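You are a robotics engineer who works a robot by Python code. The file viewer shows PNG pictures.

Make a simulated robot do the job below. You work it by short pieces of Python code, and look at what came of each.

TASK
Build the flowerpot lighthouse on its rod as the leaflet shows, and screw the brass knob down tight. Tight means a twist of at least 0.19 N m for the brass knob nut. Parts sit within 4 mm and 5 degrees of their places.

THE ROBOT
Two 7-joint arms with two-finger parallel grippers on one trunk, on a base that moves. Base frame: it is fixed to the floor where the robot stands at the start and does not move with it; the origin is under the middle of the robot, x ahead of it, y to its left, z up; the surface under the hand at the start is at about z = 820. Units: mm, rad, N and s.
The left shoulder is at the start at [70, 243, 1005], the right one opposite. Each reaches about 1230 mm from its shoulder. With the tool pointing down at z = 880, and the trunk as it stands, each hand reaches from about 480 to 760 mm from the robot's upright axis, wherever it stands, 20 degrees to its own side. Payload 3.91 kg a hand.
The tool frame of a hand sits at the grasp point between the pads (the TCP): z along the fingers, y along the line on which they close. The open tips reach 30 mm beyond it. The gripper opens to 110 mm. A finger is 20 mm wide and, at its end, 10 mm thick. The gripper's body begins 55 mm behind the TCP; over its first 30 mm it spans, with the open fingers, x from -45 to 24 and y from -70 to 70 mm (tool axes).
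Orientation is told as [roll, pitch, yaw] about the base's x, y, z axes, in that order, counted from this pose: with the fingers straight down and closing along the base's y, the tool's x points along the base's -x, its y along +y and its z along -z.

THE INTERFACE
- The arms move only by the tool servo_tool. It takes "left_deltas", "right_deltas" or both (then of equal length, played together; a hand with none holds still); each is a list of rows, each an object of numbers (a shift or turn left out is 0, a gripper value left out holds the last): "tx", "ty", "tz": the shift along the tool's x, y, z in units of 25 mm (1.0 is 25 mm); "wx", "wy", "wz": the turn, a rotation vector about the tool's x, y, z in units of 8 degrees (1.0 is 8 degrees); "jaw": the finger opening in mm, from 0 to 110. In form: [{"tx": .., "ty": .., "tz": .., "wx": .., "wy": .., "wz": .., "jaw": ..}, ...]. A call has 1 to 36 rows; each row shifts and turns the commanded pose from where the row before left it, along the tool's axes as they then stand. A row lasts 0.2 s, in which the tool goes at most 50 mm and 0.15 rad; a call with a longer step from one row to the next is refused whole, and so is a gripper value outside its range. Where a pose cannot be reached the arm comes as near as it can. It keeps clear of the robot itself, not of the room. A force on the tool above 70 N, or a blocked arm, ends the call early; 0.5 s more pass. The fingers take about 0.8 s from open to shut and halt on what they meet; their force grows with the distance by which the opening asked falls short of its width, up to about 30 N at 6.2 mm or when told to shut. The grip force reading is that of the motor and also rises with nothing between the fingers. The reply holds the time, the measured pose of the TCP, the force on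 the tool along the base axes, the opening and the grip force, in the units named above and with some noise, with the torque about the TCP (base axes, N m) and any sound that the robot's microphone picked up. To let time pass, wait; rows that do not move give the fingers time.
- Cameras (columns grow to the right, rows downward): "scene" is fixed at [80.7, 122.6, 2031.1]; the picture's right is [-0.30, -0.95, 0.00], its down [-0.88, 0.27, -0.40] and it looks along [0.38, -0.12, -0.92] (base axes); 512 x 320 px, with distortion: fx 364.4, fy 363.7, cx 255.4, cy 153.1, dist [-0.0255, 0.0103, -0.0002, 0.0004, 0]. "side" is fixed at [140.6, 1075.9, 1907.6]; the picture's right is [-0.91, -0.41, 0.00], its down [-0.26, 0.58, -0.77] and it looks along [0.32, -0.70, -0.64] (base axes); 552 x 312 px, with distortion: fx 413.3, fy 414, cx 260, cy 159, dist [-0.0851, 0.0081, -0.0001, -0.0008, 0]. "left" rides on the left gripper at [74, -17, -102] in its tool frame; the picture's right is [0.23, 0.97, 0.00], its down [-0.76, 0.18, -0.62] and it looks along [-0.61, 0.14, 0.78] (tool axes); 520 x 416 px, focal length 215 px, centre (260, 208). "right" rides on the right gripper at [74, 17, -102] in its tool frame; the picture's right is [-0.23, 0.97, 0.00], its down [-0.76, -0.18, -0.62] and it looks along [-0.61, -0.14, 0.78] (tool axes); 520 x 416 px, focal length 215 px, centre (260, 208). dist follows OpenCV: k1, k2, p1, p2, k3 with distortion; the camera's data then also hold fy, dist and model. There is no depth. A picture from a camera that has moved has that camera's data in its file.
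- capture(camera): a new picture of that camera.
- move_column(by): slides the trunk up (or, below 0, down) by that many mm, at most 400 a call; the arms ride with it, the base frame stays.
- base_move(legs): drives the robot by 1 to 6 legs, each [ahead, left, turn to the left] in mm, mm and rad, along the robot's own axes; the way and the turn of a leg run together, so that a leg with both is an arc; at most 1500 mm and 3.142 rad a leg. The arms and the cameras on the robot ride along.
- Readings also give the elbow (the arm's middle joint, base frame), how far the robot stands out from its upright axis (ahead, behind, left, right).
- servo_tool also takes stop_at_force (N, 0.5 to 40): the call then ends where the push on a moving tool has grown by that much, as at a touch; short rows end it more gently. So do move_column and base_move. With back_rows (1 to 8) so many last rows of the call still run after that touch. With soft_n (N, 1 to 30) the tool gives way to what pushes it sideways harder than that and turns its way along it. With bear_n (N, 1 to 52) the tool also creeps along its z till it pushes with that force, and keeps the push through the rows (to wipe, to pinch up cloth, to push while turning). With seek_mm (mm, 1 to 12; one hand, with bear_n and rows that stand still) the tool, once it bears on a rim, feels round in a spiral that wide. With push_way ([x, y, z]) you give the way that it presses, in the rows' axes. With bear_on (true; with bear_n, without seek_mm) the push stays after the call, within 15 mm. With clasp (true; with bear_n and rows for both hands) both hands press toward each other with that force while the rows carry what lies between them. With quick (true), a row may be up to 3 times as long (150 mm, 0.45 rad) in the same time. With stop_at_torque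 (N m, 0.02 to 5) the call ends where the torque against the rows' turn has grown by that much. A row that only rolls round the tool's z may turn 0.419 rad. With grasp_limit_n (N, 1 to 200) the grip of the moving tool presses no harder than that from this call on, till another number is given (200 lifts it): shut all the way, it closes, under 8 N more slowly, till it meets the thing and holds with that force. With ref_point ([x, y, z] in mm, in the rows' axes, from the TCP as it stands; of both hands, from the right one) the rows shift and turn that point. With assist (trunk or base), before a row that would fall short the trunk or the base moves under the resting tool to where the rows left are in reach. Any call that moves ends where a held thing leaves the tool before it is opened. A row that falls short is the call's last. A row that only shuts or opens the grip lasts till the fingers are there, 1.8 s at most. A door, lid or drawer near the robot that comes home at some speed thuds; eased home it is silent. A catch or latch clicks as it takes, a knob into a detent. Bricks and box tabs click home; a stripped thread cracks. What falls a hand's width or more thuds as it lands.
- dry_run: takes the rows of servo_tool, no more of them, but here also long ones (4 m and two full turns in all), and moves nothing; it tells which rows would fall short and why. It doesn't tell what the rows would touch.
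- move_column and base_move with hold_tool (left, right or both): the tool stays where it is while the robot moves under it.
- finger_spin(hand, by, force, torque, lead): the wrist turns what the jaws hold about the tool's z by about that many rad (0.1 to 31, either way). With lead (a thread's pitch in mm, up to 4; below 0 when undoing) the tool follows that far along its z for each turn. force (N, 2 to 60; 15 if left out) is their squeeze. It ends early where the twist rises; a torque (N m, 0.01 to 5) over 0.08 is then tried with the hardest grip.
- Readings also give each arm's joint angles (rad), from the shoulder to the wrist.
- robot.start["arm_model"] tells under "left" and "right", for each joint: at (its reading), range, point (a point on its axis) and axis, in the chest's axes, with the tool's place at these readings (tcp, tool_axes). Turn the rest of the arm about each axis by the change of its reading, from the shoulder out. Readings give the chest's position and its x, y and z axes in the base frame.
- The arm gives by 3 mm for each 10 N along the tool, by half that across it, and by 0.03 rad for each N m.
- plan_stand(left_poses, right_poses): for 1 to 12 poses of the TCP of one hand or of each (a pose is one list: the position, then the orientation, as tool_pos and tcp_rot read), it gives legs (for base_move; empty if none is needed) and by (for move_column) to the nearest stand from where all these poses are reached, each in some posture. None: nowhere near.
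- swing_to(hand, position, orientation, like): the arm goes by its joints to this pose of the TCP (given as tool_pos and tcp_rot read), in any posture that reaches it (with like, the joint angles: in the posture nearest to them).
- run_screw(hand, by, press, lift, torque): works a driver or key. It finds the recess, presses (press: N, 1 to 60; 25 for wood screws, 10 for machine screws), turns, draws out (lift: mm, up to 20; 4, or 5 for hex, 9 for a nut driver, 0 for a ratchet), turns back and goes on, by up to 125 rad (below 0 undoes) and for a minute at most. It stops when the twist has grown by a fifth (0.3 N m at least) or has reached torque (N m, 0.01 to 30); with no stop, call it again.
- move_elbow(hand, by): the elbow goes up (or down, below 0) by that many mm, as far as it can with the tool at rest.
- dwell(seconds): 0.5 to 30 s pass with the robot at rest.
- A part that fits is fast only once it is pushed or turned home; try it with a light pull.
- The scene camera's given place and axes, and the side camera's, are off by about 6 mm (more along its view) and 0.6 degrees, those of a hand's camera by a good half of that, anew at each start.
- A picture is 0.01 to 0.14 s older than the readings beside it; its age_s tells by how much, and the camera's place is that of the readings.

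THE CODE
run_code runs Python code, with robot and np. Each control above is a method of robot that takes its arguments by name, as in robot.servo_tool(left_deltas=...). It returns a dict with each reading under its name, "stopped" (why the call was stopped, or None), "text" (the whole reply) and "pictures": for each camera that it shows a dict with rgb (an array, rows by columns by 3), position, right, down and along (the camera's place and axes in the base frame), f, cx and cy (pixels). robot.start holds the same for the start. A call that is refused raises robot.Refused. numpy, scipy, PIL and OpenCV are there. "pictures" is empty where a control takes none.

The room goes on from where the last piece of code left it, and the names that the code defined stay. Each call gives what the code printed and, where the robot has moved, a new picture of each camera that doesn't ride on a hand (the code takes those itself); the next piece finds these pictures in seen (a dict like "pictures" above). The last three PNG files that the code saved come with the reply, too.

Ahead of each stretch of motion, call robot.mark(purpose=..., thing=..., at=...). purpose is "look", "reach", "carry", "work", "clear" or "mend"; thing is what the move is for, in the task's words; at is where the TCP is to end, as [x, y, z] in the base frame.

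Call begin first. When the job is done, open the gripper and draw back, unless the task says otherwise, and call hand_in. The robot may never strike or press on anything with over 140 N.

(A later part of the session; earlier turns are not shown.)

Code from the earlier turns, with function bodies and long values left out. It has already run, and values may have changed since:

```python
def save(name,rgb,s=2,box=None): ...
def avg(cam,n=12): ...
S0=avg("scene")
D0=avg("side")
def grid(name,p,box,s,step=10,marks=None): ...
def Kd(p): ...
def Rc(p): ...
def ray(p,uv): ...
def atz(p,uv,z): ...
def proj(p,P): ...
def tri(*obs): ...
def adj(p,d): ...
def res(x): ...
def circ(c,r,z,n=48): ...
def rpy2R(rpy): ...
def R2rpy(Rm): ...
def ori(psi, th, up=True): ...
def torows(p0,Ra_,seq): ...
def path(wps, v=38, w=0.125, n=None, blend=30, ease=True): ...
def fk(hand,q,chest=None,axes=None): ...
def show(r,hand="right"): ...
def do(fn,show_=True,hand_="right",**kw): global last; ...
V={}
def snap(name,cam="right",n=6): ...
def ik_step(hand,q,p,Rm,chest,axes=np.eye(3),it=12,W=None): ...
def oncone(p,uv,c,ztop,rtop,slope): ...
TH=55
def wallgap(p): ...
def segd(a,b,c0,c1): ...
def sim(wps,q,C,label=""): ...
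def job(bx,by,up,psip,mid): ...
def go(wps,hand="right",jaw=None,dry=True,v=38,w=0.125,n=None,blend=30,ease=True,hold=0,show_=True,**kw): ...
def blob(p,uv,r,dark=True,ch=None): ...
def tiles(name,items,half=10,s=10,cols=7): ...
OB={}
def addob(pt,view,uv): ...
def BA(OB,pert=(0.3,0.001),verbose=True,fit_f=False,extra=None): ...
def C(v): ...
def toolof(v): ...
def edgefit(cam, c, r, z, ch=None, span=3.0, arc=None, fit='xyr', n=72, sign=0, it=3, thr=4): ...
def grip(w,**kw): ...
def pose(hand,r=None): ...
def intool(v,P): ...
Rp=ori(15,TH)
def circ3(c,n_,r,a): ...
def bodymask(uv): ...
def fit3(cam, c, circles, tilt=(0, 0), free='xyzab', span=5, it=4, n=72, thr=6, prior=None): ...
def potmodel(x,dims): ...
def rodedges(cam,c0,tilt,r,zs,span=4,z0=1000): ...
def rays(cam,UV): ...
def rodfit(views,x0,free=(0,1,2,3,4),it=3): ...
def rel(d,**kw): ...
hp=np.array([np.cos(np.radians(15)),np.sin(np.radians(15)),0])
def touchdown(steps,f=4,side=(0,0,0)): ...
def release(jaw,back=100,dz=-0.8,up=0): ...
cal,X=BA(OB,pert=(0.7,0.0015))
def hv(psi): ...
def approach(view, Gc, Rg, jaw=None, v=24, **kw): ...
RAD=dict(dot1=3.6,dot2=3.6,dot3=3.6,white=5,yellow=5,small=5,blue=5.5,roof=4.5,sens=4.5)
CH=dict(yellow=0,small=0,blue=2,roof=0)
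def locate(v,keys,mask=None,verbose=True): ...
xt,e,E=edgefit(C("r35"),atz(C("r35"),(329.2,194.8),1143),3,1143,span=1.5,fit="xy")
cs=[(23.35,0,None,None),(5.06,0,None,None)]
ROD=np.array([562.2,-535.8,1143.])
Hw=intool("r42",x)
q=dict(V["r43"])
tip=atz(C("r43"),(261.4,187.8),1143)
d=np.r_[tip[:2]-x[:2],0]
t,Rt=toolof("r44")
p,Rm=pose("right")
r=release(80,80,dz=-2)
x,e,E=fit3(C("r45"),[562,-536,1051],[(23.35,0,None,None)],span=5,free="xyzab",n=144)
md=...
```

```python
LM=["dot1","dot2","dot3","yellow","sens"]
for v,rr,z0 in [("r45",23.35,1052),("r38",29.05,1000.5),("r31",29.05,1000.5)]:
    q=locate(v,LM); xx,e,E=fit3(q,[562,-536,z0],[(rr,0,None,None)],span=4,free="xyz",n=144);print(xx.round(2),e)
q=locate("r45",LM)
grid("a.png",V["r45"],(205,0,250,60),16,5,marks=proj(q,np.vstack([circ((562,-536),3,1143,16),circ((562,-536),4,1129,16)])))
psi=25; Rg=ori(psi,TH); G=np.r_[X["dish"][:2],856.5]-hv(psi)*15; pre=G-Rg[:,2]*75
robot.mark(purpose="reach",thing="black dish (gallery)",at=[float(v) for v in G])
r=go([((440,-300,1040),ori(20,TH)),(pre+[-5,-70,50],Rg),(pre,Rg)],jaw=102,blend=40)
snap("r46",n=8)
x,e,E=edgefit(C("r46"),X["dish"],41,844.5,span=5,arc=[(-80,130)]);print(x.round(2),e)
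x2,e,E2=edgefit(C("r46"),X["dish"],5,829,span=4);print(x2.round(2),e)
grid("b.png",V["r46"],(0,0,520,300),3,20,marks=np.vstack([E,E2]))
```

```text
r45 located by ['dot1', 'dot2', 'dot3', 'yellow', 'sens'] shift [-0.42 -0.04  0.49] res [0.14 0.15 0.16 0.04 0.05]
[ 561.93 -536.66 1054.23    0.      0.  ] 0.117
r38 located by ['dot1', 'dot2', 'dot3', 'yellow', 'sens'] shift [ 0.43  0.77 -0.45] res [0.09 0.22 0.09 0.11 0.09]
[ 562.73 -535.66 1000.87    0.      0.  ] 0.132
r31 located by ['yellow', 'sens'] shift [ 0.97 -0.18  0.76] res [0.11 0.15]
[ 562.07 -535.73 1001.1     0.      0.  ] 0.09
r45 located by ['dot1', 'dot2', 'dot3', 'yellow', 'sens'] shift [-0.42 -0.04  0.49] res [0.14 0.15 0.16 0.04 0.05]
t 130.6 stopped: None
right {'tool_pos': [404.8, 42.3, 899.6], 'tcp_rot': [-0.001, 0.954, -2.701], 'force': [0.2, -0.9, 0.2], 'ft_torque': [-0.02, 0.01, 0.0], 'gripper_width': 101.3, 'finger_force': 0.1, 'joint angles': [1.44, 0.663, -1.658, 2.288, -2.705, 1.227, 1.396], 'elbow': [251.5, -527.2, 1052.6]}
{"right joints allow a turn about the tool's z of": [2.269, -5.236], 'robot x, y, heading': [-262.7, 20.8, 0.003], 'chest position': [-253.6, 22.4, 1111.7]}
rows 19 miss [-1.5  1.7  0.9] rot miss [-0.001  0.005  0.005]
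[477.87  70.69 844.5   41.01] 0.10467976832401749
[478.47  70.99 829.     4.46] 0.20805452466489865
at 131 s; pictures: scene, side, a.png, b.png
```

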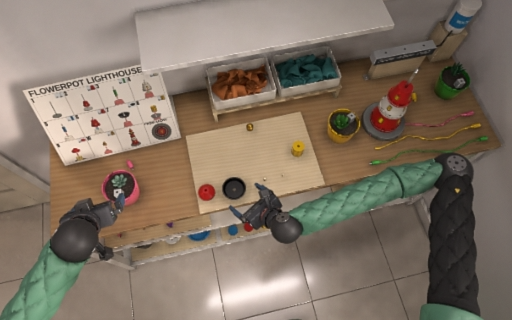

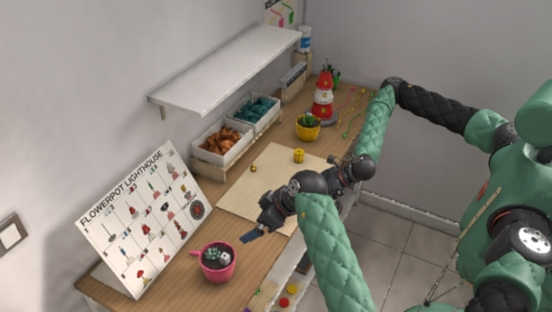

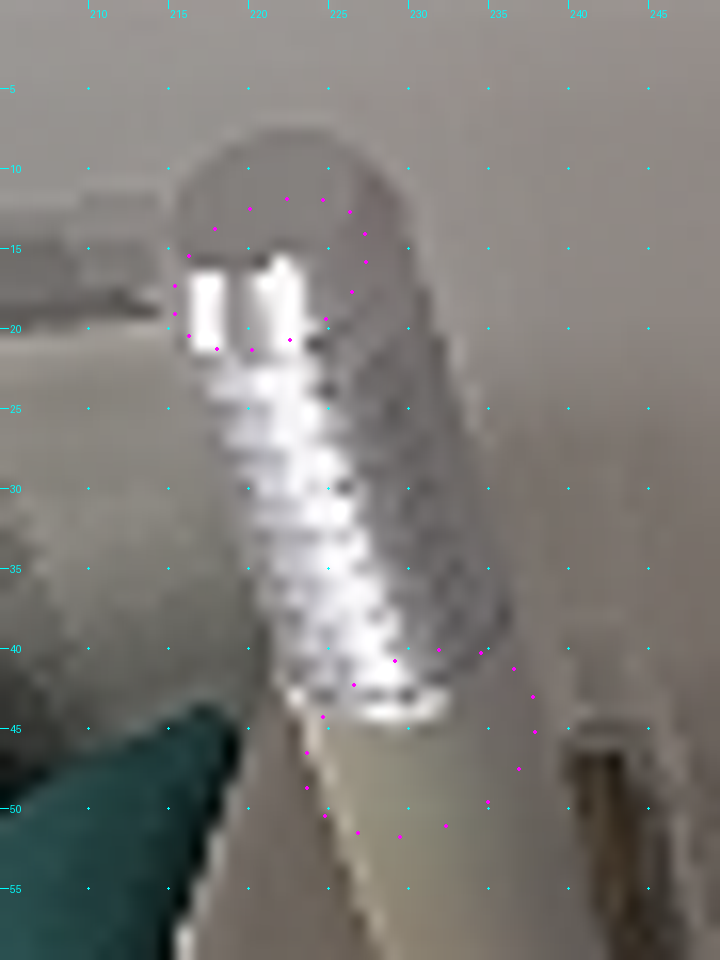

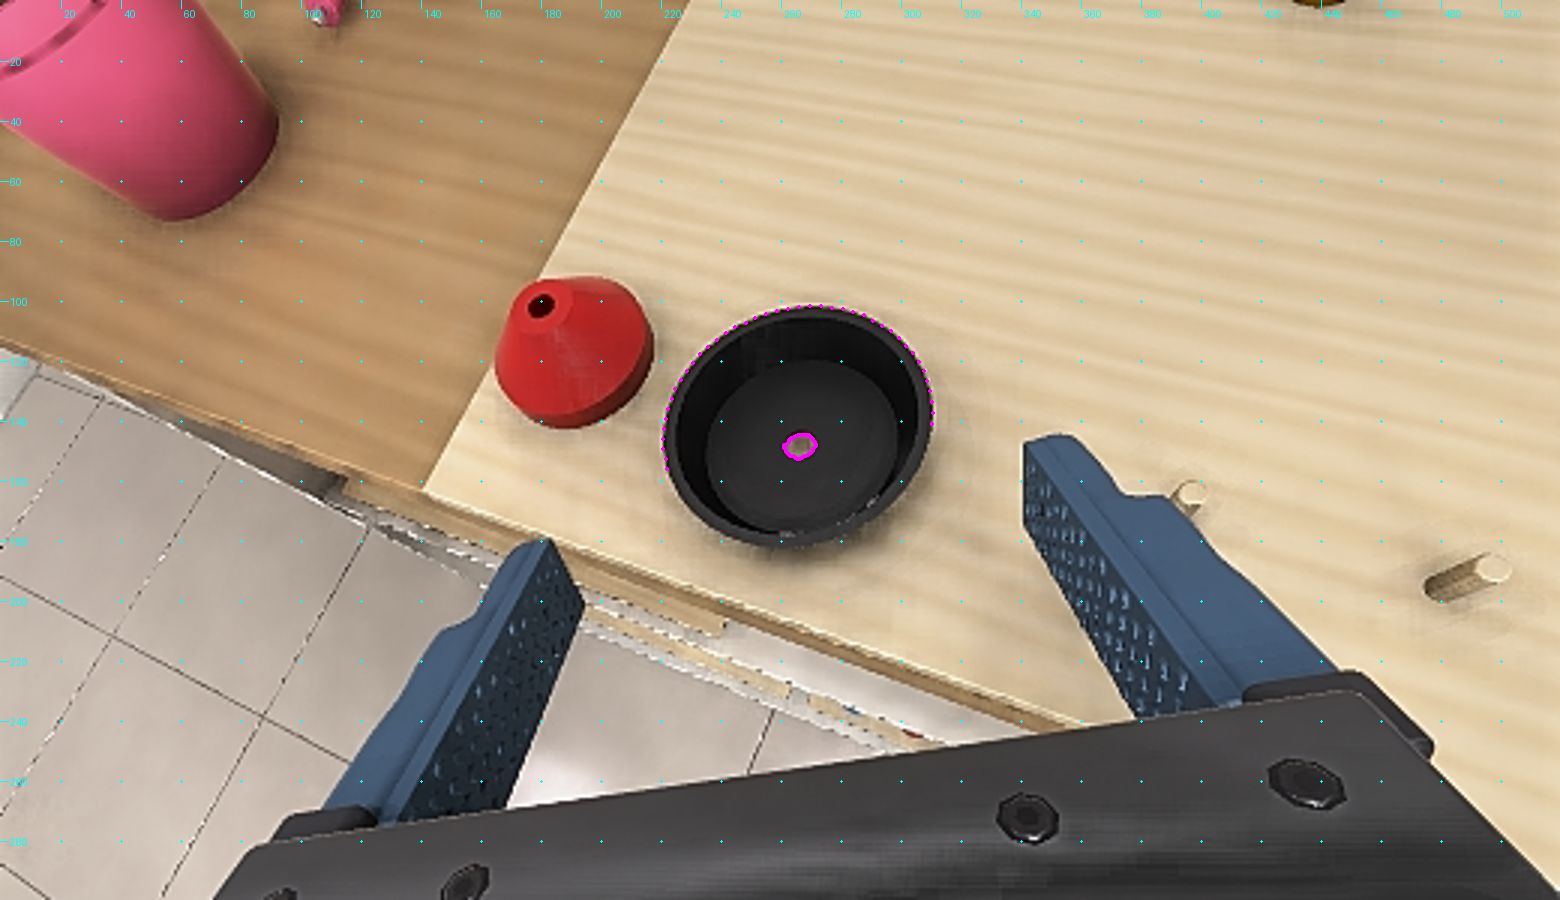

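```python
def autoob(v,keys):
    cam=C(v)
    for k in keys:
        uv=proj(cam,X[k])[0]
        if not(4<uv[0]<515 and 4<uv[1] and bodymask(uv[None]+[0,4])[0]): continue
        rr=np.linalg.norm(proj(cam,circ(X[k],RAD[k],X[k][2],12))-uv,axis=1).max()
        b=np.array(blob(cam,uv,rr,1,CH.get(k)))
        if np.linalg.norm(b-uv)<2.2: addob(k,v,b)
for v in ["r35","r38","r45"]: autoob(v,["dot1","dot2","dot3","yellow"]+(["sens"] if v!="r35" else ["roof","small"]))
autoob("r38",["small"])
for v in ["r27","r28","r43"]: autoob(v,["dot1","dot2","dot3"])
autoob("r28",["yellow"]);autoob("r43",["yellow"]);autoob("r27",["yellow"])
for v in ["r16","r23","r32","r39"]: autoob(v,["roof","yellow"])
autoob("r46",["roof"])
autoob("r16",["white","small","blue"]);autoob("r23",["white"]);autoob("r32",["blue","small"]);autoob("r39",["small"])
addob("tip","r19",(324.3,198.5));addob("tip","r35",proj(C("r35"),xt[:3])[0]);addob("tip","r45",(221.5,12.2));addob("tip","r27",(256.9,183.5));addob("tip","r28",(252.4,169.3));addob("tip","r43",(261.4,187.8))
for pt,view,uv in [("cFR","r45",(167,140.5)),("cFR","r38",(163.3,137.5)),("cFR","r19",(205.3,179.7)),("cFR","r23",(429.2,111.7)),("cFR","r39",(395,23.3)),("cFL","r23",(132,57)),("cFL","r16",(94.3,34)),("cNR","r39",(289,246.5))]: addob(pt,view,uv)
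tiles("a.png",[(pt+" "+v,V[v],uv) for pt in ("tip","cFR","cFL","cNR") for v,uv in OB[pt].items() if v[0]=="r" and int(v[1:])>15])
import time;t0=time.time()
cal3,X3=BA(OB,pert=(0.7,0.0015));print(time.time()-t0)
```

```text
cost 47.4 mount [-0.5929 -2.41    8.7694 -0.0001 -0.0004 -0.0072] sd [0.2664 0.3356 0.4818 0.0015 0.0009 0.001 ] 214.7001723828061 259.47262031105953 207.61450121577423
r0 [-0.1 -0.1  0.   0.   0.   0.1]; r1 [-0.2  0.4  0.2 -1.  -0.4  0.2]; r10 [ 0.5 -0.5 -0.5 -0.2  1.  -0.5]; r12 [-0.1  0.8  0.3 -0.5 -0.5  0.4]; r15 [-0.9 -0.1 -0.9 -0.2 -0.8 -0. ]; r16 [ 1.1 -0.5 -0.9 -0.   0.7 -1. ]; r19 [ 0.9 -2.1 -0.4  0.3 -0.2 -0.3]; r23 [-0.2  0.2  0.4  0.2 -0.3  0.9]; r27 [-0.2 -0.2  0.8 -1.2 -0.9  0.4]; r28 [ 1.7  0.7  0.1  0.3 -0.3 -0.2]; r32 [-0.2  1.   0.8 -0.3  0.1  0.1]; r35 [-0.  -0.9 -1.2  0.6  0.1  0.7]; r38 [-0.6 -0.3  0.9 -0.  -0.1 -0.6]; r39 [-0.2 -0.4 -0.6  0.6 -0.4 -0.7]; r4 [-0.2 -0.2  0.   0.2  0.  -0.4]; r43 [-0.9 -0.5 -0.1  0.7 -0.1  0.2]; r45 [-1.1  1.1 -0.6  0.4  2.   0.4]; r46 [-0.8  0.8  0.1 -0.3 -0.3 -0.3]; r5 [-0.  -0.5  0.7  0.1  1.4 -0.1]; r6 [ 0.4 -0.   0.6 -0.   0.4  0.4]; r7 [-0.  -0.  -0.3  0.2 -0.1  0.1]; r9 [ 0.5  0.8  0.5 -0.3 -0.2  0.1]; 
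[('S', 'cFL', array([0. , 0.5])), ('r10', 'cFR', array([0.5, 0. ])), ('r16', 'cFL', array([-0.2,  0.5])), ('r5', 'cFL', array([ 0.7, -0.2])), ('r9', 'cFL', array([-0.2, -0.6])), ('fingers', [[-0.0, -0.5], [0.1, 0.5], [-0.1, -0.4], [0.6, 0.5]])]
big [597.5  43.2 921.3] [0.6 0.5 0.9]
white [ 584.5 -106.7  904.1] [0.5 0.4 0.6]
yellow [ 545.6 -185.4  872.1] [0.4 0.4 0.6]
small [ 470.3 -183.4  890.1] [0.4 0.4 0.7]
dish [476.8  71.1 828.9] [0.7 0.7 1.5]
green [ 473.3 -104.5  887.3] [0.6 0.7 0.9]
roof [496.5 164.3 853.5] [0.6 0.9 0.8]
sens [ 577.6 -388.6  923.3] [0.4 0.4 0.7]
dot1 [ 765.3 -601.3  958.1] [1.1 0.4 1.2]
dot2 [ 758.8 -676.1  958. ] [1.2 0.7 1.4]
cFR [ 697.2 -256.4  825.3] [0.5 0.4 0.7]
cFL [731.4 181.8 825.3] [0.9 0.9 0.7]
cNR [ 398.2 -233.9  825.2] [0.5 0.5 0.7]
brk [ 766.5 -565.   820.8] [1.3 0.5 1.5]
leafc [731.4 199.7 821.5] [2.3 2.4 2.4]
leafk [755.3 256.6 863.5] [2.7 3.2 2.3]
blue [478.6 -39.5 873.2] [0.5 0.5 0.8]
dot3 [ 752.3 -750.8  958.1] [1.4 1.1 1.6]
tip [ 562.2 -535.9 1144.2] [0.5 0.4 0.7]
32.92632579803467
at 131 s; pictures: a.png
```

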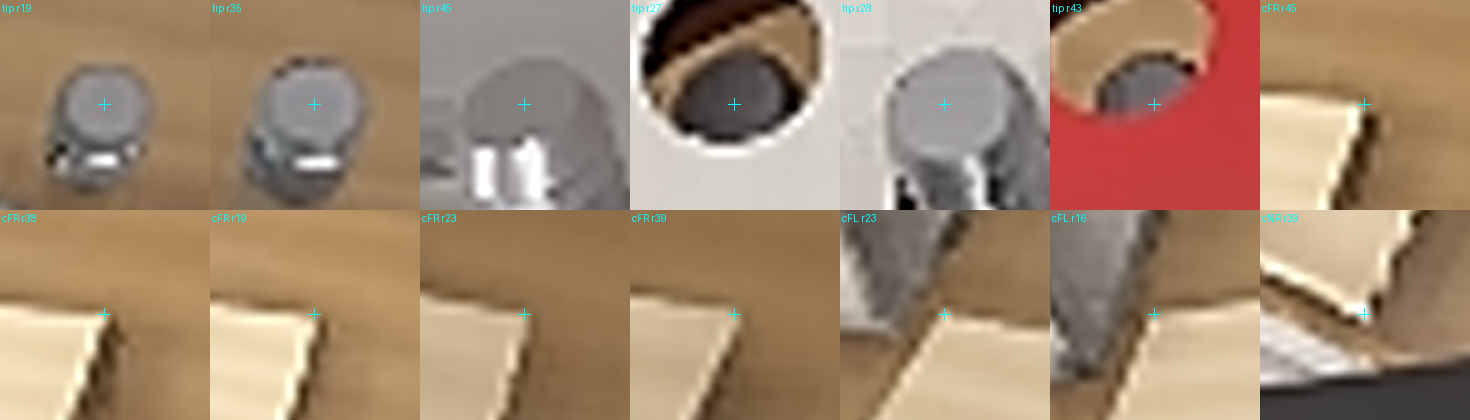

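```python
cal,X=cal3,X3; ROD=X["tip"].copy(); ZT=ROD[2]; zb=825.3
Sa=adj(S0,cal["S"]);Da=adj(D0,cal["D"])
x,e,E=edgefit(C("r46"),X["dish"],41,844.2,span=5,arc=[(-80,130)]);print(x.round(2),e)
Gc=np.r_[x[:2],856.5]-hv(psi)*15
r=approach("r46",Gc,Rg,v=22)
snap("r47",n=8)
x,e,E=fit3(C("r47"),np.r_[X["dish"][:2],844.2],[(41,0,[(-50,100),(150,260)],None)],span=6,free="xyz");print(x.round(2),e,intool("r47",x).round(2))
grid("a.png",V["r47"],(150,90,380,280),6,20,marks=E)
```

```text
[478.13  70.83 844.2   41.08] 0.10090280283827646
t 132.2 stopped: None
right {'tool_pos': [464.0, 66.2, 855.2], 'tcp_rot': [-0.001, 0.967, -2.711], 'force': [0.1, -0.7, 0.0], 'ft_torque': [0.0, 0.03, 0.01], 'gripper_width': 101.3, 'finger_force': 0.0, 'joint angles': [1.396, 0.599, -1.688, 2.128, -2.77, 1.136, 1.395], 'elbow': [266.3, -496.4, 1027.3]}
{"right joints allow a turn about the tool's z of": [2.269, -5.236], 'robot x, y, heading': [-262.7, 20.7, 0.001], 'chest position': [-252.6, 23.0, 1114.5]}
rows 5 miss [ 0.3 -0.8 -0.7] rot miss [ 0.003 -0.005 -0.003]
[477.53  71.09 843.69   0.     0.  ] 0.094 [-0.91 -0.76 18.79]
at 132 s; pictures: scene, side, a.png
```

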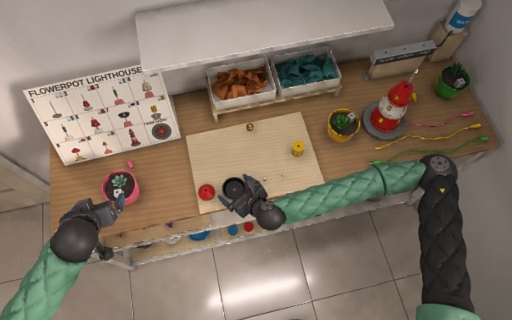

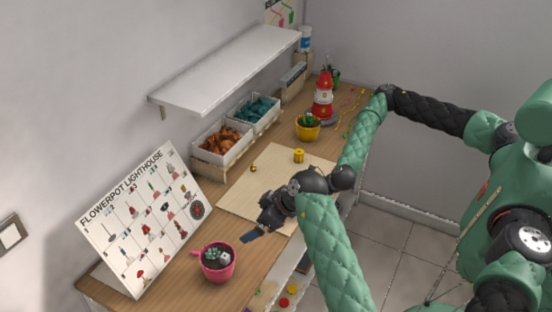

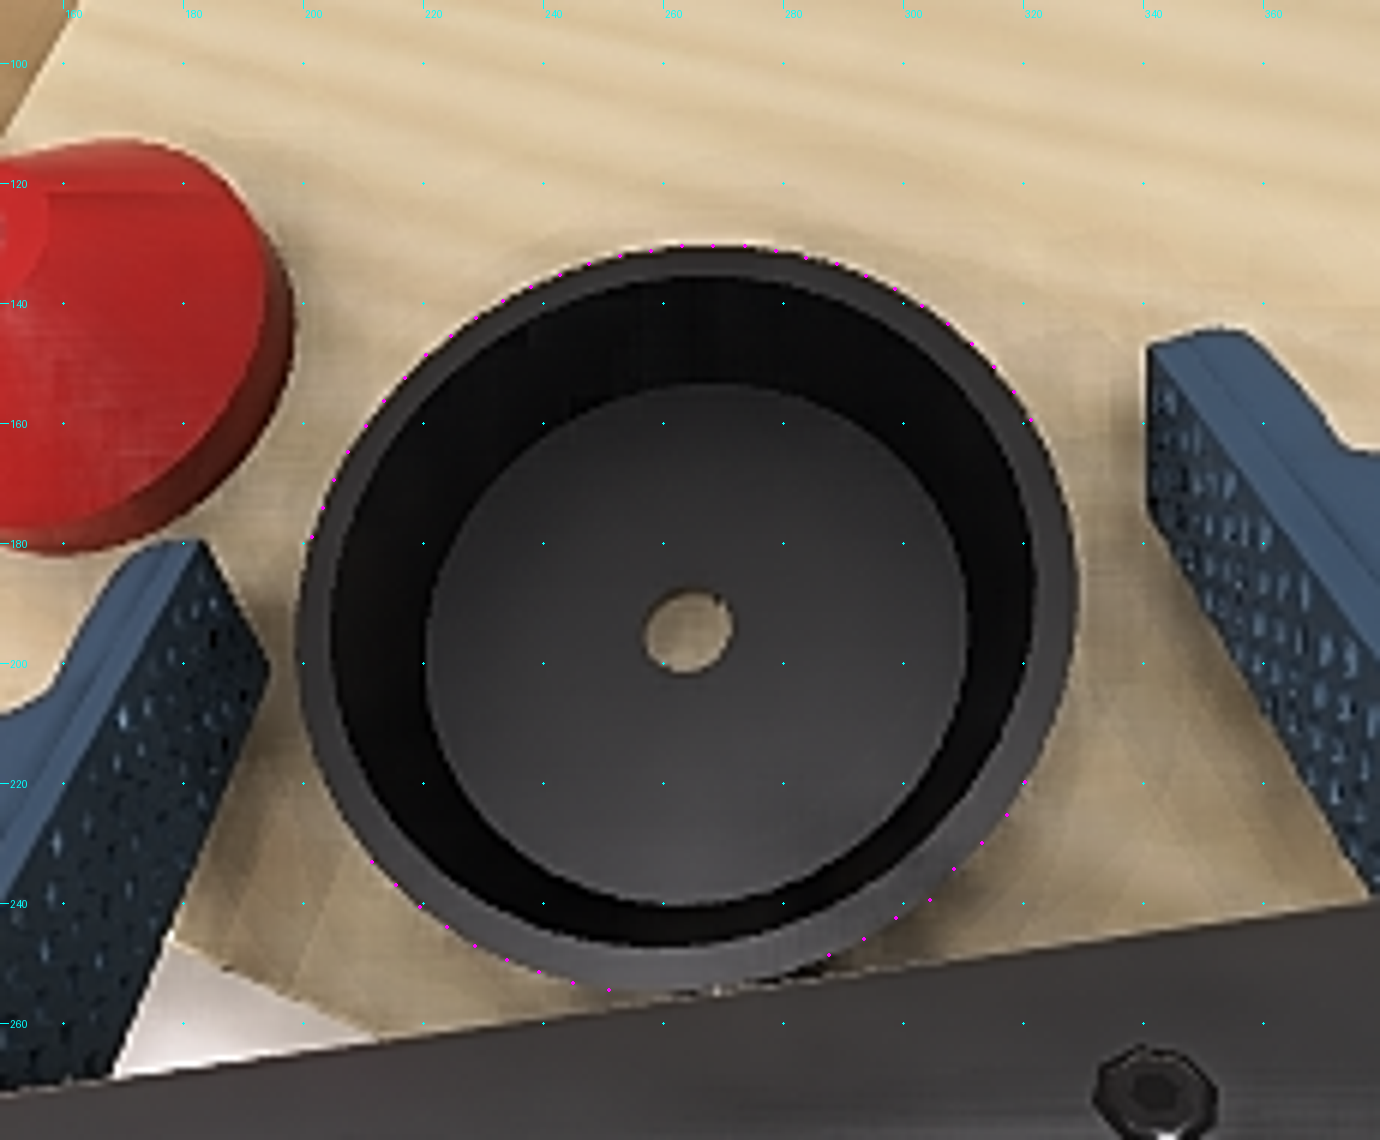

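```python
r=grip(0,grasp_limit_n=20)
snap("r48",n=8)
cd=[(41,0,[(-50,100),(150,260)],None)]
x,e,E=fit3(C("r48"),x[:3],cd,span=4,free="xyzab");print(x.round(3),e,intool("r48",x).round(2))
xh,e,E2=edgefit(C("r48"),x,5,x[2]-15.3,span=3,arc=[(130,300)],fit="xy");print(xh.round(2),e)
Hd=intool("r48",x); assert 78<r["right_gripper_width"]<86
T=ROD+[0,0,18.9+6]-Rp@Hd
robot.mark(purpose="carry",thing="black dish (gallery)",at=[float(T[0]),float(T[1]),1084])
p,Rm=pose("right")
r=go([(p+[0,0,110],Rm),(T+[-15,130,22],Rp),(T+[0,25,20],Rp),(T,Rp)],blend=22)
snap("r49",n=12)
t,Rt=toolof("r49")
x,e,E=fit3(C("r49"),t+Rt@Hd,[(41,0,[(-50,100),(150,260)],None),(5,15.3,[(130,300)],None)],span=5,free="xyzab");print(x.round(3),e,intool("r49",x).round(2))
grid("a.png",V["r49"],(150,90,380,280),6,20,marks=E)
q=dict(V["r49"]);q["rgb"]=255*(q["rgb"]/255)**0.7
grid("b.png",q,(244,174,286,216),22,5,marks=proj(C("r49"),np.vstack([circ(x,3,ZT,24),circ(x,5.06,x[2]-15.3,24)])))
```

```text
t 134.0 stopped: None
right {'tool_pos': [464.2, 66.6, 855.4], 'tcp_rot': [0.002, 0.96, -2.708], 'force': [-0.2, 1.5, 0.2], 'mean force': [0.25, -0.13, 0.13], 'ft_torque': [-0.01, 0.02, -0.01], 'gripper_width': 80.7, 'finger_force': 18.0, 'joint angles': [1.396, 0.597, -1.686, 2.126, -2.759, 1.14, 1.389], 'elbow': [266.1, -495.9, 1030.5]}
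{"right joints allow a turn about the tool's z of": [2.269, -5.236], 'robot x, y, heading': [-262.7, 20.7, 0.001], 'chest position': [-252.5, 23.0, 1114.5]}
[477.656  71.083 844.262   0.004   0.006] 0.077 [-0.43 -0.28 18.38]
[478.13  71.54 828.96   5.  ] 0.07948385591547819
t 139.5 stopped: None
right {'tool_pos': [547.1, -541.5, 1178.3], 'tcp_rot': [-0.004, 0.96, -2.88], 'force': [-0.5, -0.3, -1.4], 'ft_torque': [-0.01, 0.03, 0.01], 'gripper_width': 80.7, 'finger_force': 17.5, 'joint angles': [1.745, 1.386, -1.435, 1.801, -1.641, 0.908, 0.202], 'elbow': [-58.4, -746.4, 1145.0]}
{"right joints allow a turn about the tool's z of": [2.793, -3.142], 'robot x, y, heading': [-262.7, 20.7, 0.001], 'chest position': [-254.4, 19.9, 1117.5]}
rows 23 miss [-1.  -2.2 -0.9] rot miss [0.001 0.    0.003]
[ 561.058 -538.448 1168.024   -0.025   -0.002] 0.283 [-0.99 -0.53 18.91]
at 140 s; pictures: scene, side, a.png, b.png
```

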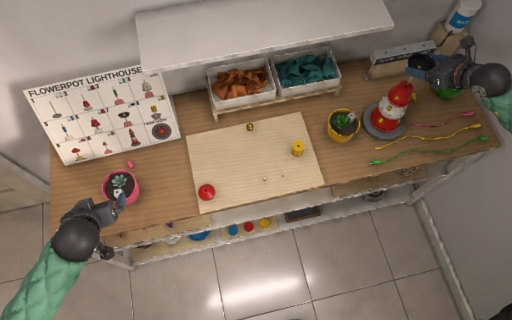

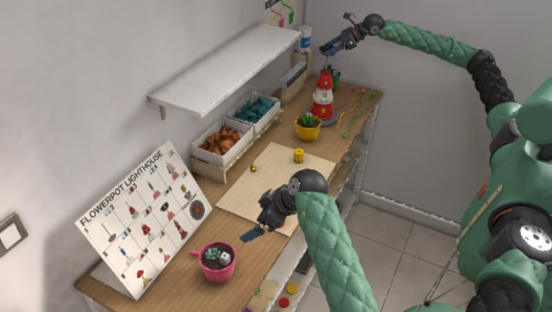

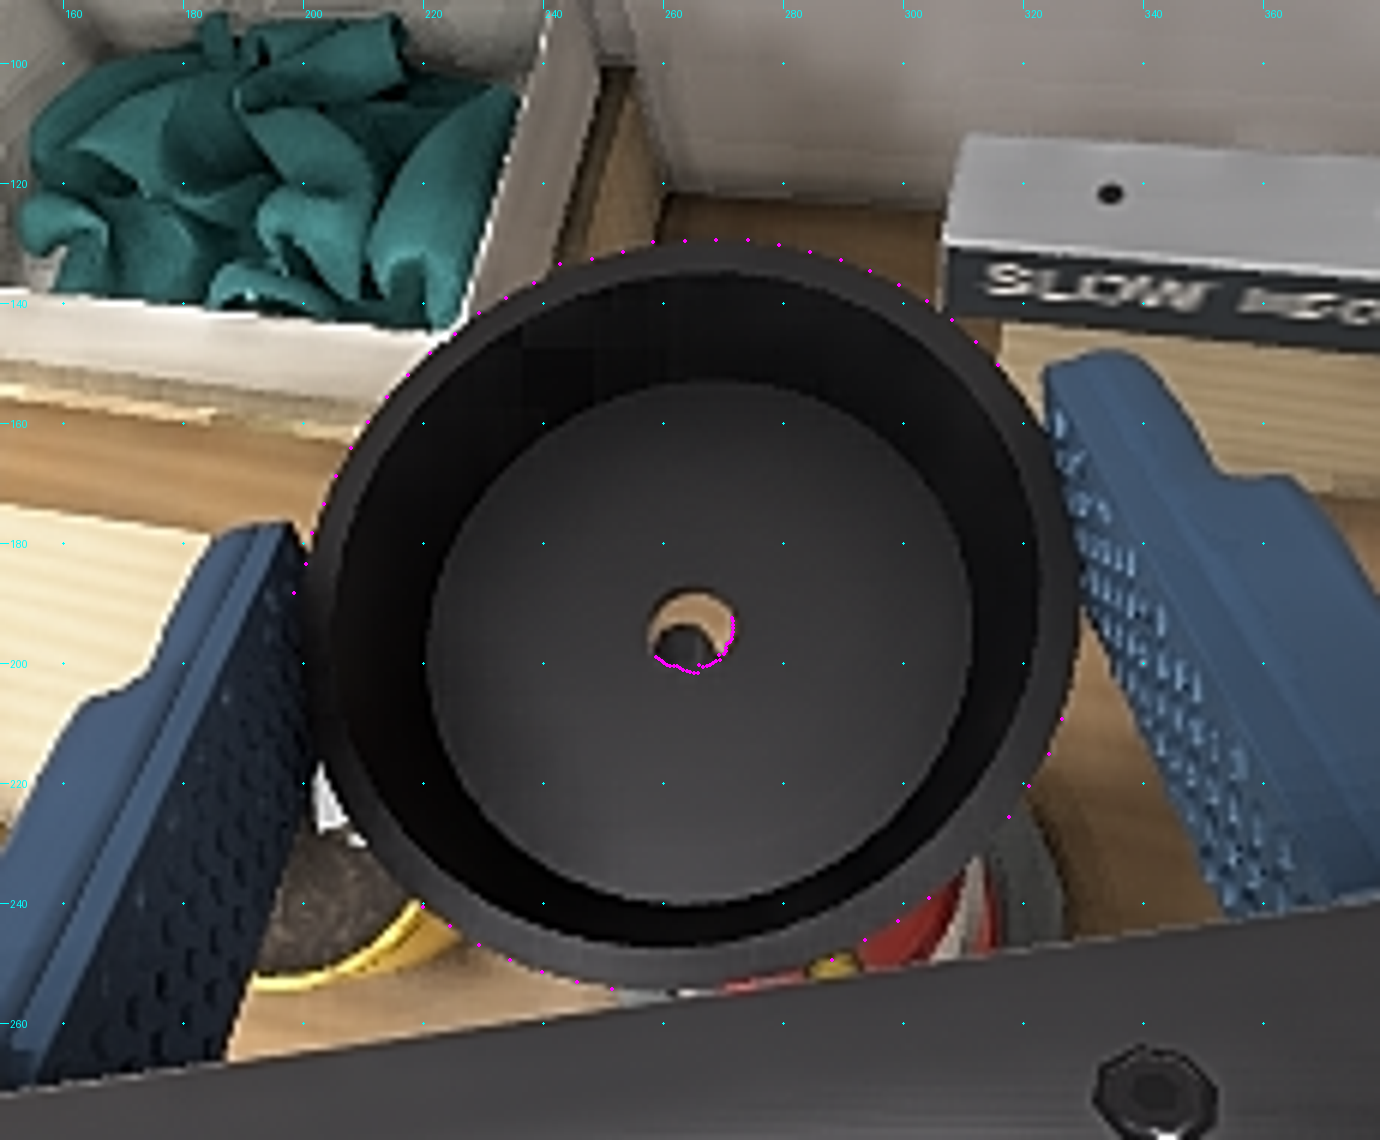

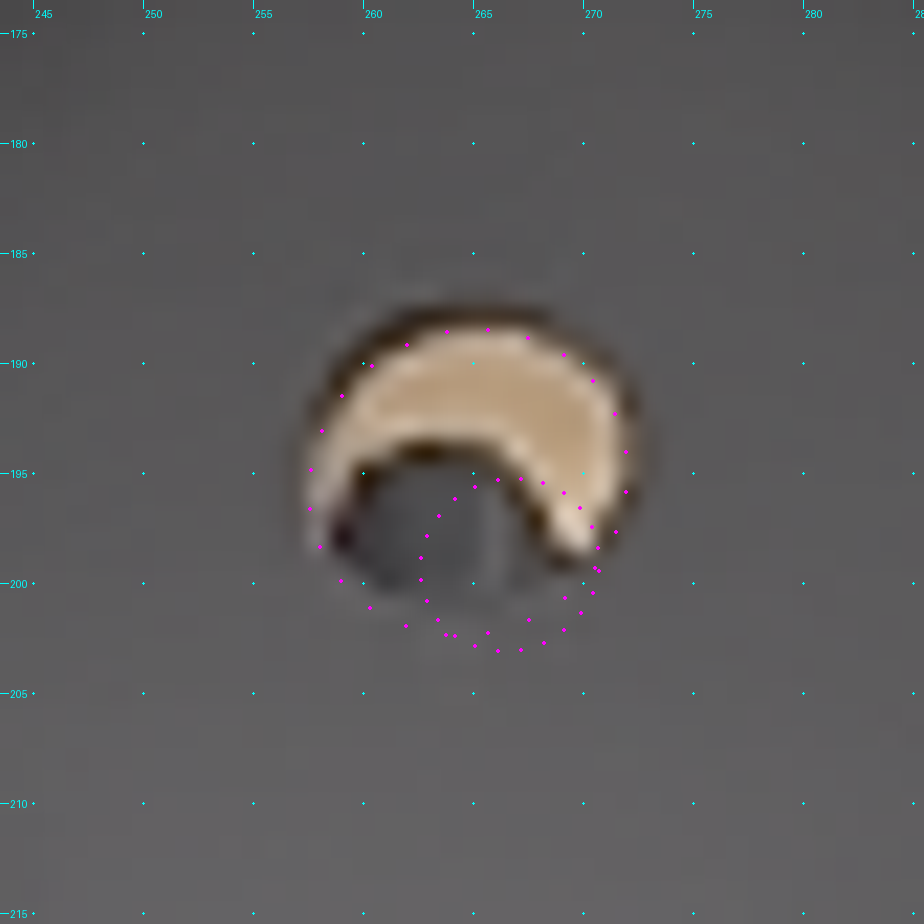

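```python
tip=atz(C("r49"),(262.7,197.6),ZT); hole=atz(C("r49"),(264.7,194.5),x[2]-15.3); d=np.r_[tip[:2]-hole[:2],0]; print(tip,hole,d)
q=locate("r49",["dot1","dot2","dot3","yellow","roof"]); print("by map",ROD-atz(q,(264.7,194.5),x[2]-15.3))
r=touchdown([0.3,0.7,1.5,2,2,2,3,4,5],3,side=d)
snap("r50",n=8)
t,Rt=toolof("r50")
x,e,E=fit3(C("r50"),t+Rt@Hd,cd,span=5,free="xyzab");print(x.round(3),e,intool("r50",x).round(2))
grid("b.png",V["r50"],(230,160,300,230),12,5,marks=proj(C("r50"),np.vstack([circ(x,3,ZT,24),circ(x,5.06,x[2]-15.3,24)])))
```

```text
[ 562.00089068 -535.37706125 1144.16706113] [ 561.66894318 -538.34253166 1152.72361127] [0.3319475 2.9654704 0.       ]
r49 located by ['dot1', 'dot2', 'dot3', 'yellow', 'roof'] shift [ 0.45  0.18 -1.11] res [0.09 0.03 0.07 0.05 0.01]
by map [ 0.42929993  2.42226934 -8.55655014]
t 142.3 stopped: None
right {'tool_pos': [547.0, -538.1, 1157.7], 'tcp_rot': [-0.003, 0.961, -2.88], 'force': [0.2, 1.6, 0.1], 'ft_torque': [-0.03, 0.02, 0.01], 'gripper_width': 80.7, 'finger_force': 17.7, 'joint angles': [1.716, 1.393, -1.442, 1.817, -1.662, 0.876, 0.216], 'elbow': [-65.8, -749.2, 1140.3]}
{"right joints allow a turn about the tool's z of": [2.793, -3.142], 'robot x, y, heading': [-262.7, 20.7, 0.001], 'chest position': [-254.4, 20.0, 1117.5]}
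[ 562.009 -534.497 1147.332    0.002   -0.006] 0.093 [-0.5  -0.13 18.31]
at 142 s; pictures: scene, side, b.png
```

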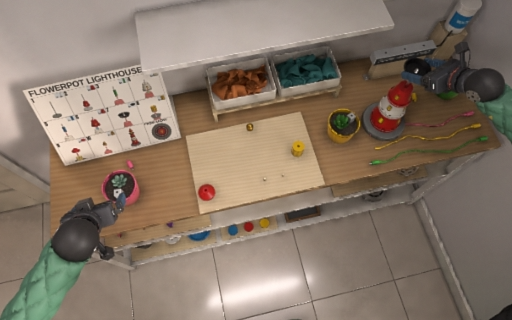

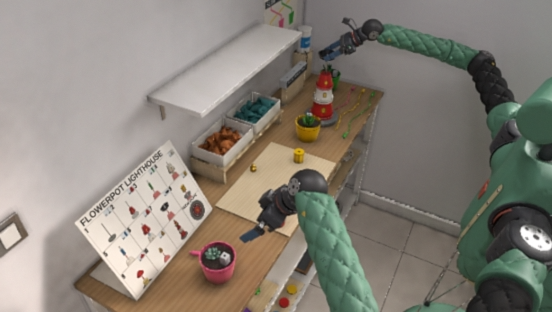

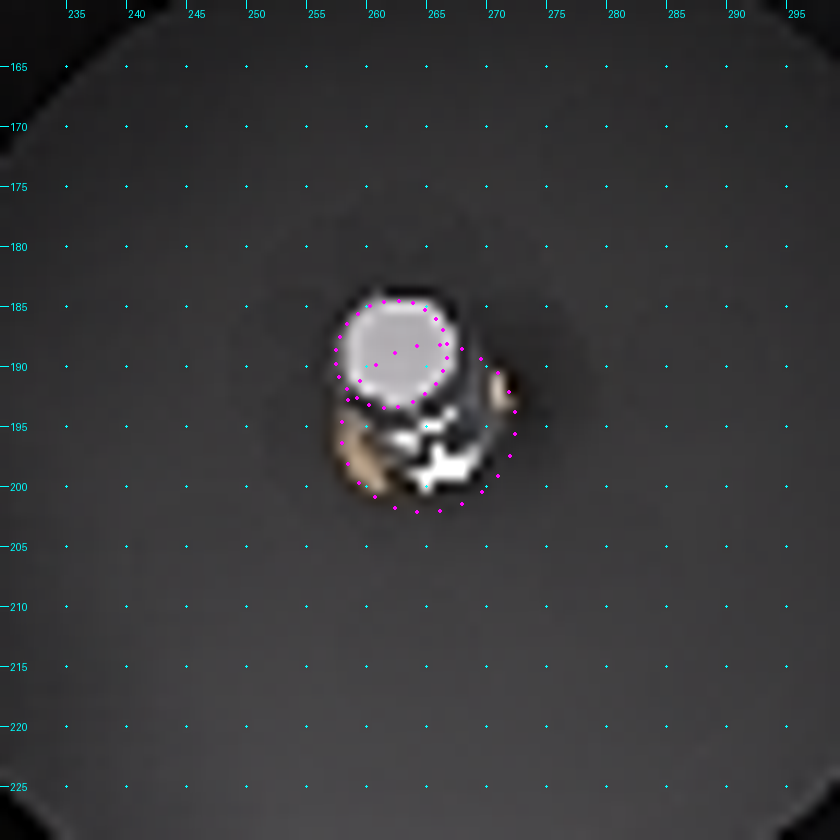

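```python
r=rel([0,-0.4,-67],v=17,soft_n=2)
r=touchdown([2.5,2,1.5,1.2,1.2,1.2,1.2,1.2,1.2],3.5)
snap("r51",n=8)
t,Rt=toolof("r51")
x,e,E=fit3(C("r51"),t+Rt@Hd,cd,span=5,free="xyzab");print(x.round(3),e,intool("r51",x).round(2))
assert r["stopped"] and x[2]<1077
p,Rm=pose("right")
robot.mark(purpose="clear",thing="black dish (gallery)",at=[float(v) for v in (p-Rm[:,2]*85)])
r=release(100,85,dz=-1.5)
snap("r52",n=8)
q=locate("r52",["dot1","dot2","dot3","yellow","sens"])
x,e,E=fit3(q,[562,-536,1072],[(41,0,None,None)],span=5,free="xyzab",n=144);print(x.round(3),e)
grid("a.png",V["r52"],(0,0,520,300),3,20,marks=np.vstack([E,proj(q,circ(ROD,3,ZT,12))]))
```

```text
t 143.9 stopped: None
right {'tool_pos': [546.9, -538.5, 1090.7], 'tcp_rot': [-0.004, 0.961, -2.879], 'force': [-0.2, 0.4, -0.4], 'ft_torque': [0.02, -0.02, 0.01], 'gripper_width': 80.7, 'finger_force': 17.4, 'joint angles': [1.625, 1.417, -1.464, 1.845, -1.716, 0.771, 0.236], 'elbow': [-76.4, -749.8, 1129.3]}
{"right joints allow a turn about the tool's z of": [2.618, -3.142], 'robot x, y, heading': [-262.7, 20.7, 0.001], 'chest position': [-254.4, 20.0, 1117.5]}
rows 6 miss [ 0.1 -0.5 -0.4] rot miss [ 0.001  0.001 -0.001]
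t 146.2 stopped: stopped in row 9 (right hand): the force on the tool changed by as much as was asked; the commanded pose now lies on the row's line, as far along as the tool got
right {'tool_pos': [547.3, -537.8, 1081.7], 'tcp_rot': [-0.003, 0.962, -2.88], 'force': [-0.2, -0.9, -0.5], 'ft_torque': [-0.01, 0.0, -0.01], 'gripper_width': 80.7, 'finger_force': 18.6, 'joint angles': [1.611, 1.417, -1.466, 1.848, -1.726, 0.757, 0.241], 'elbow': [-75.6, -750.9, 1127.1]}
{"right joints allow a turn about the tool's z of": [2.618, -3.142], 'robot x, y, heading': [-262.7, 20.7, 0.001], 'chest position': [-254.4, 20.1, 1117.5], 'stopped in row 9 (right hand)': "the force on the tool changed by as much as was asked; the commanded pose now lies on the row's line, as far along as the tool got"}
[ 561.119 -534.792 1070.039    0.002   -0.008] 0.092 [-0.57 -0.18 18.38]
t 148.3 stopped: None
right {'tool_pos': [478.8, -556.6, 1129.0], 'tcp_rot': [-0.005, 0.962, -2.882], 'force': [0.4, -0.4, -0.9], 'ft_torque': [-0.01, -0.01, 0.02], 'gripper_width': 99.3, 'finger_force': 0.0, 'joint angles': [1.641, 1.532, -1.398, 1.944, -1.649, 0.841, 0.204], 'elbow': [-137.5, -763.5, 1126.7]}
{"right joints allow a turn about the tool's z of": [2.793, -3.142], 'robot x, y, heading': [-262.6, 20.7, 0.003], 'chest position': [-255.3, 19.5, 1117.4]}
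r52 located by ['dot1', 'dot2', 'dot3', 'yellow', 'sens'] shift [ 0.06 -0.47  0.01] res [0.03 0.03 0.02 0.01 0.03]
[ 562.685 -535.167 1070.733    0.002   -0.001] 0.105
at 148 s; pictures: scene, side, a.png
```

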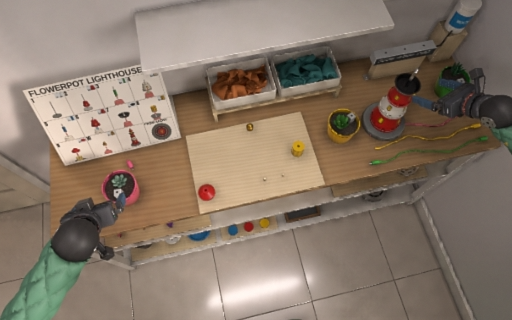

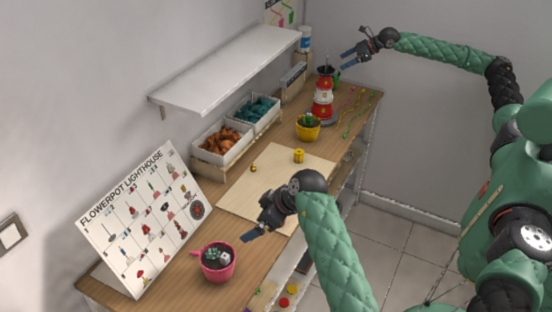

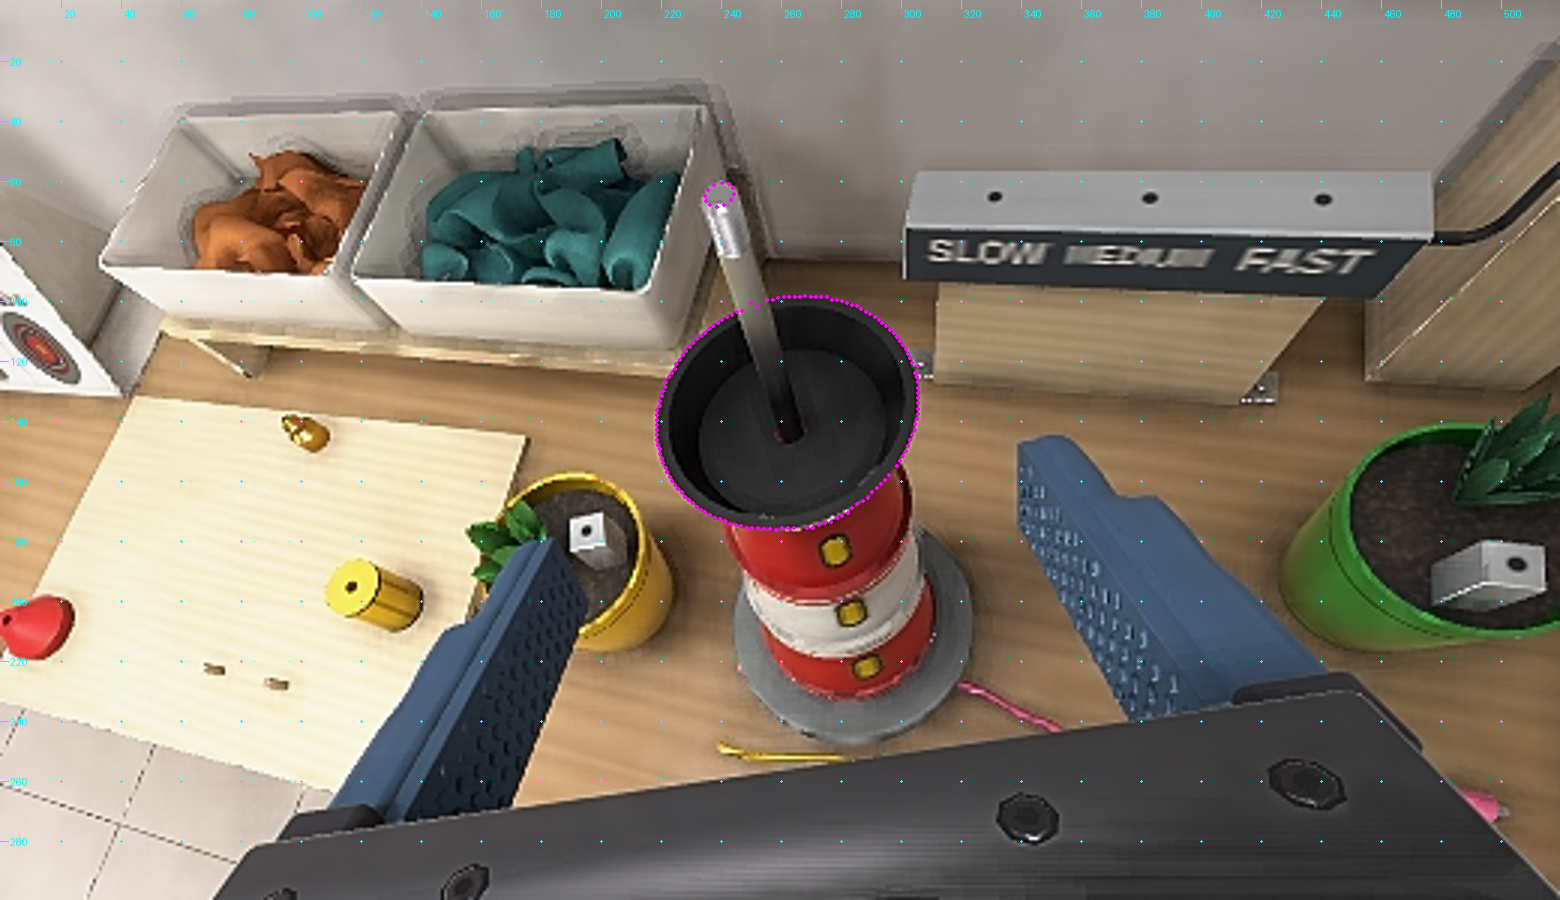

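```python
Rg=Rp; G=X["yellow"]-hp*10+[0,0,-2.3]; pre=G-Rg[:,2]*70
robot.mark(purpose="reach",thing="yellow lantern",at=[float(v) for v in G])
r=go([((455,-370,1070),Rg),(pre+[-8,-25,45],Rg),(pre,Rg)],jaw=62,blend=40)
snap("r53",n=8)
cy=[(21,0,[(-80,110)],None),(4.6,0,None,None)]
x,e,E=fit3(C("r53"),X["yellow"],cy,span=5,free="xy");print(x.round(2),e)
grid("a.png",V["r53"],(0,0,520,300),3,20,marks=E)
Gc=x[:3]-hp*10+[0,0,-2.0]
r=approach("r53",Gc,Rg)
snap("r54",n=8)
x,e,E=fit3(C("r54"),X["yellow"],cy,span=6,free="xyz");print(x.round(2),e,intool("r54",x).round(2))
grid("b.png",V["r54"],(190,120,340,260),8,20,marks=np.vstack([E,proj(C("r54"),circ(x,21,zb))]))
```

```text
t 152.0 stopped: None
right {'tool_pos': [481.5, -203.3, 908.4], 'tcp_rot': [-0.003, 0.959, -2.881], 'force': [-0.9, -0.7, 0.5], 'ft_torque': [0.0, 0.01, 0.01], 'gripper_width': 61.8, 'finger_force': 0.0, 'joint angles': [1.365, 1.084, -1.543, 2.227, -2.613, 0.977, 1.189], 'elbow': [85.0, -686.4, 1061.5]}
{"right joints allow a turn about the tool's z of": [3.142, -4.887], 'robot x, y, heading': [-262.6, 20.7, 0.003], 'chest position': [-254.3, 21.2, 1118.2]}
rows 13 miss [ 2.2 -1.  -1.5] rot miss [0.001 0.002 0.002]
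[ 545.69 -185.66  872.11    0.      0.  ] 0.114
t 153.4 stopped: None
right {'tool_pos': [535.6, -185.5, 870.8], 'tcp_rot': [0.004, 0.964, -2.882], 'force': [-0.6, 0.6, 0.0], 'ft_torque': [0.01, 0.01, 0.02], 'gripper_width': 61.8, 'finger_force': 0.1, 'joint angles': [1.339, 0.991, -1.569, 2.098, -2.67, 0.934, 1.21], 'elbow': [120.5, -656.2, 1040.0]}
{"right joints allow a turn about the tool's z of": [2.967, -4.887], 'robot x, y, heading': [-262.7, 20.7, 0.001], 'chest position': [-253.8, 21.5, 1118.2]}
rows 5 miss [0.3 1.3 0.5] rot miss [-0.001 -0.005 -0.004]
[ 545.09 -186.41  872.97    0.      0.  ] 0.13 [7.68 1.58 6.67]
at 153 s; pictures: scene, side, a.png, b.png
```

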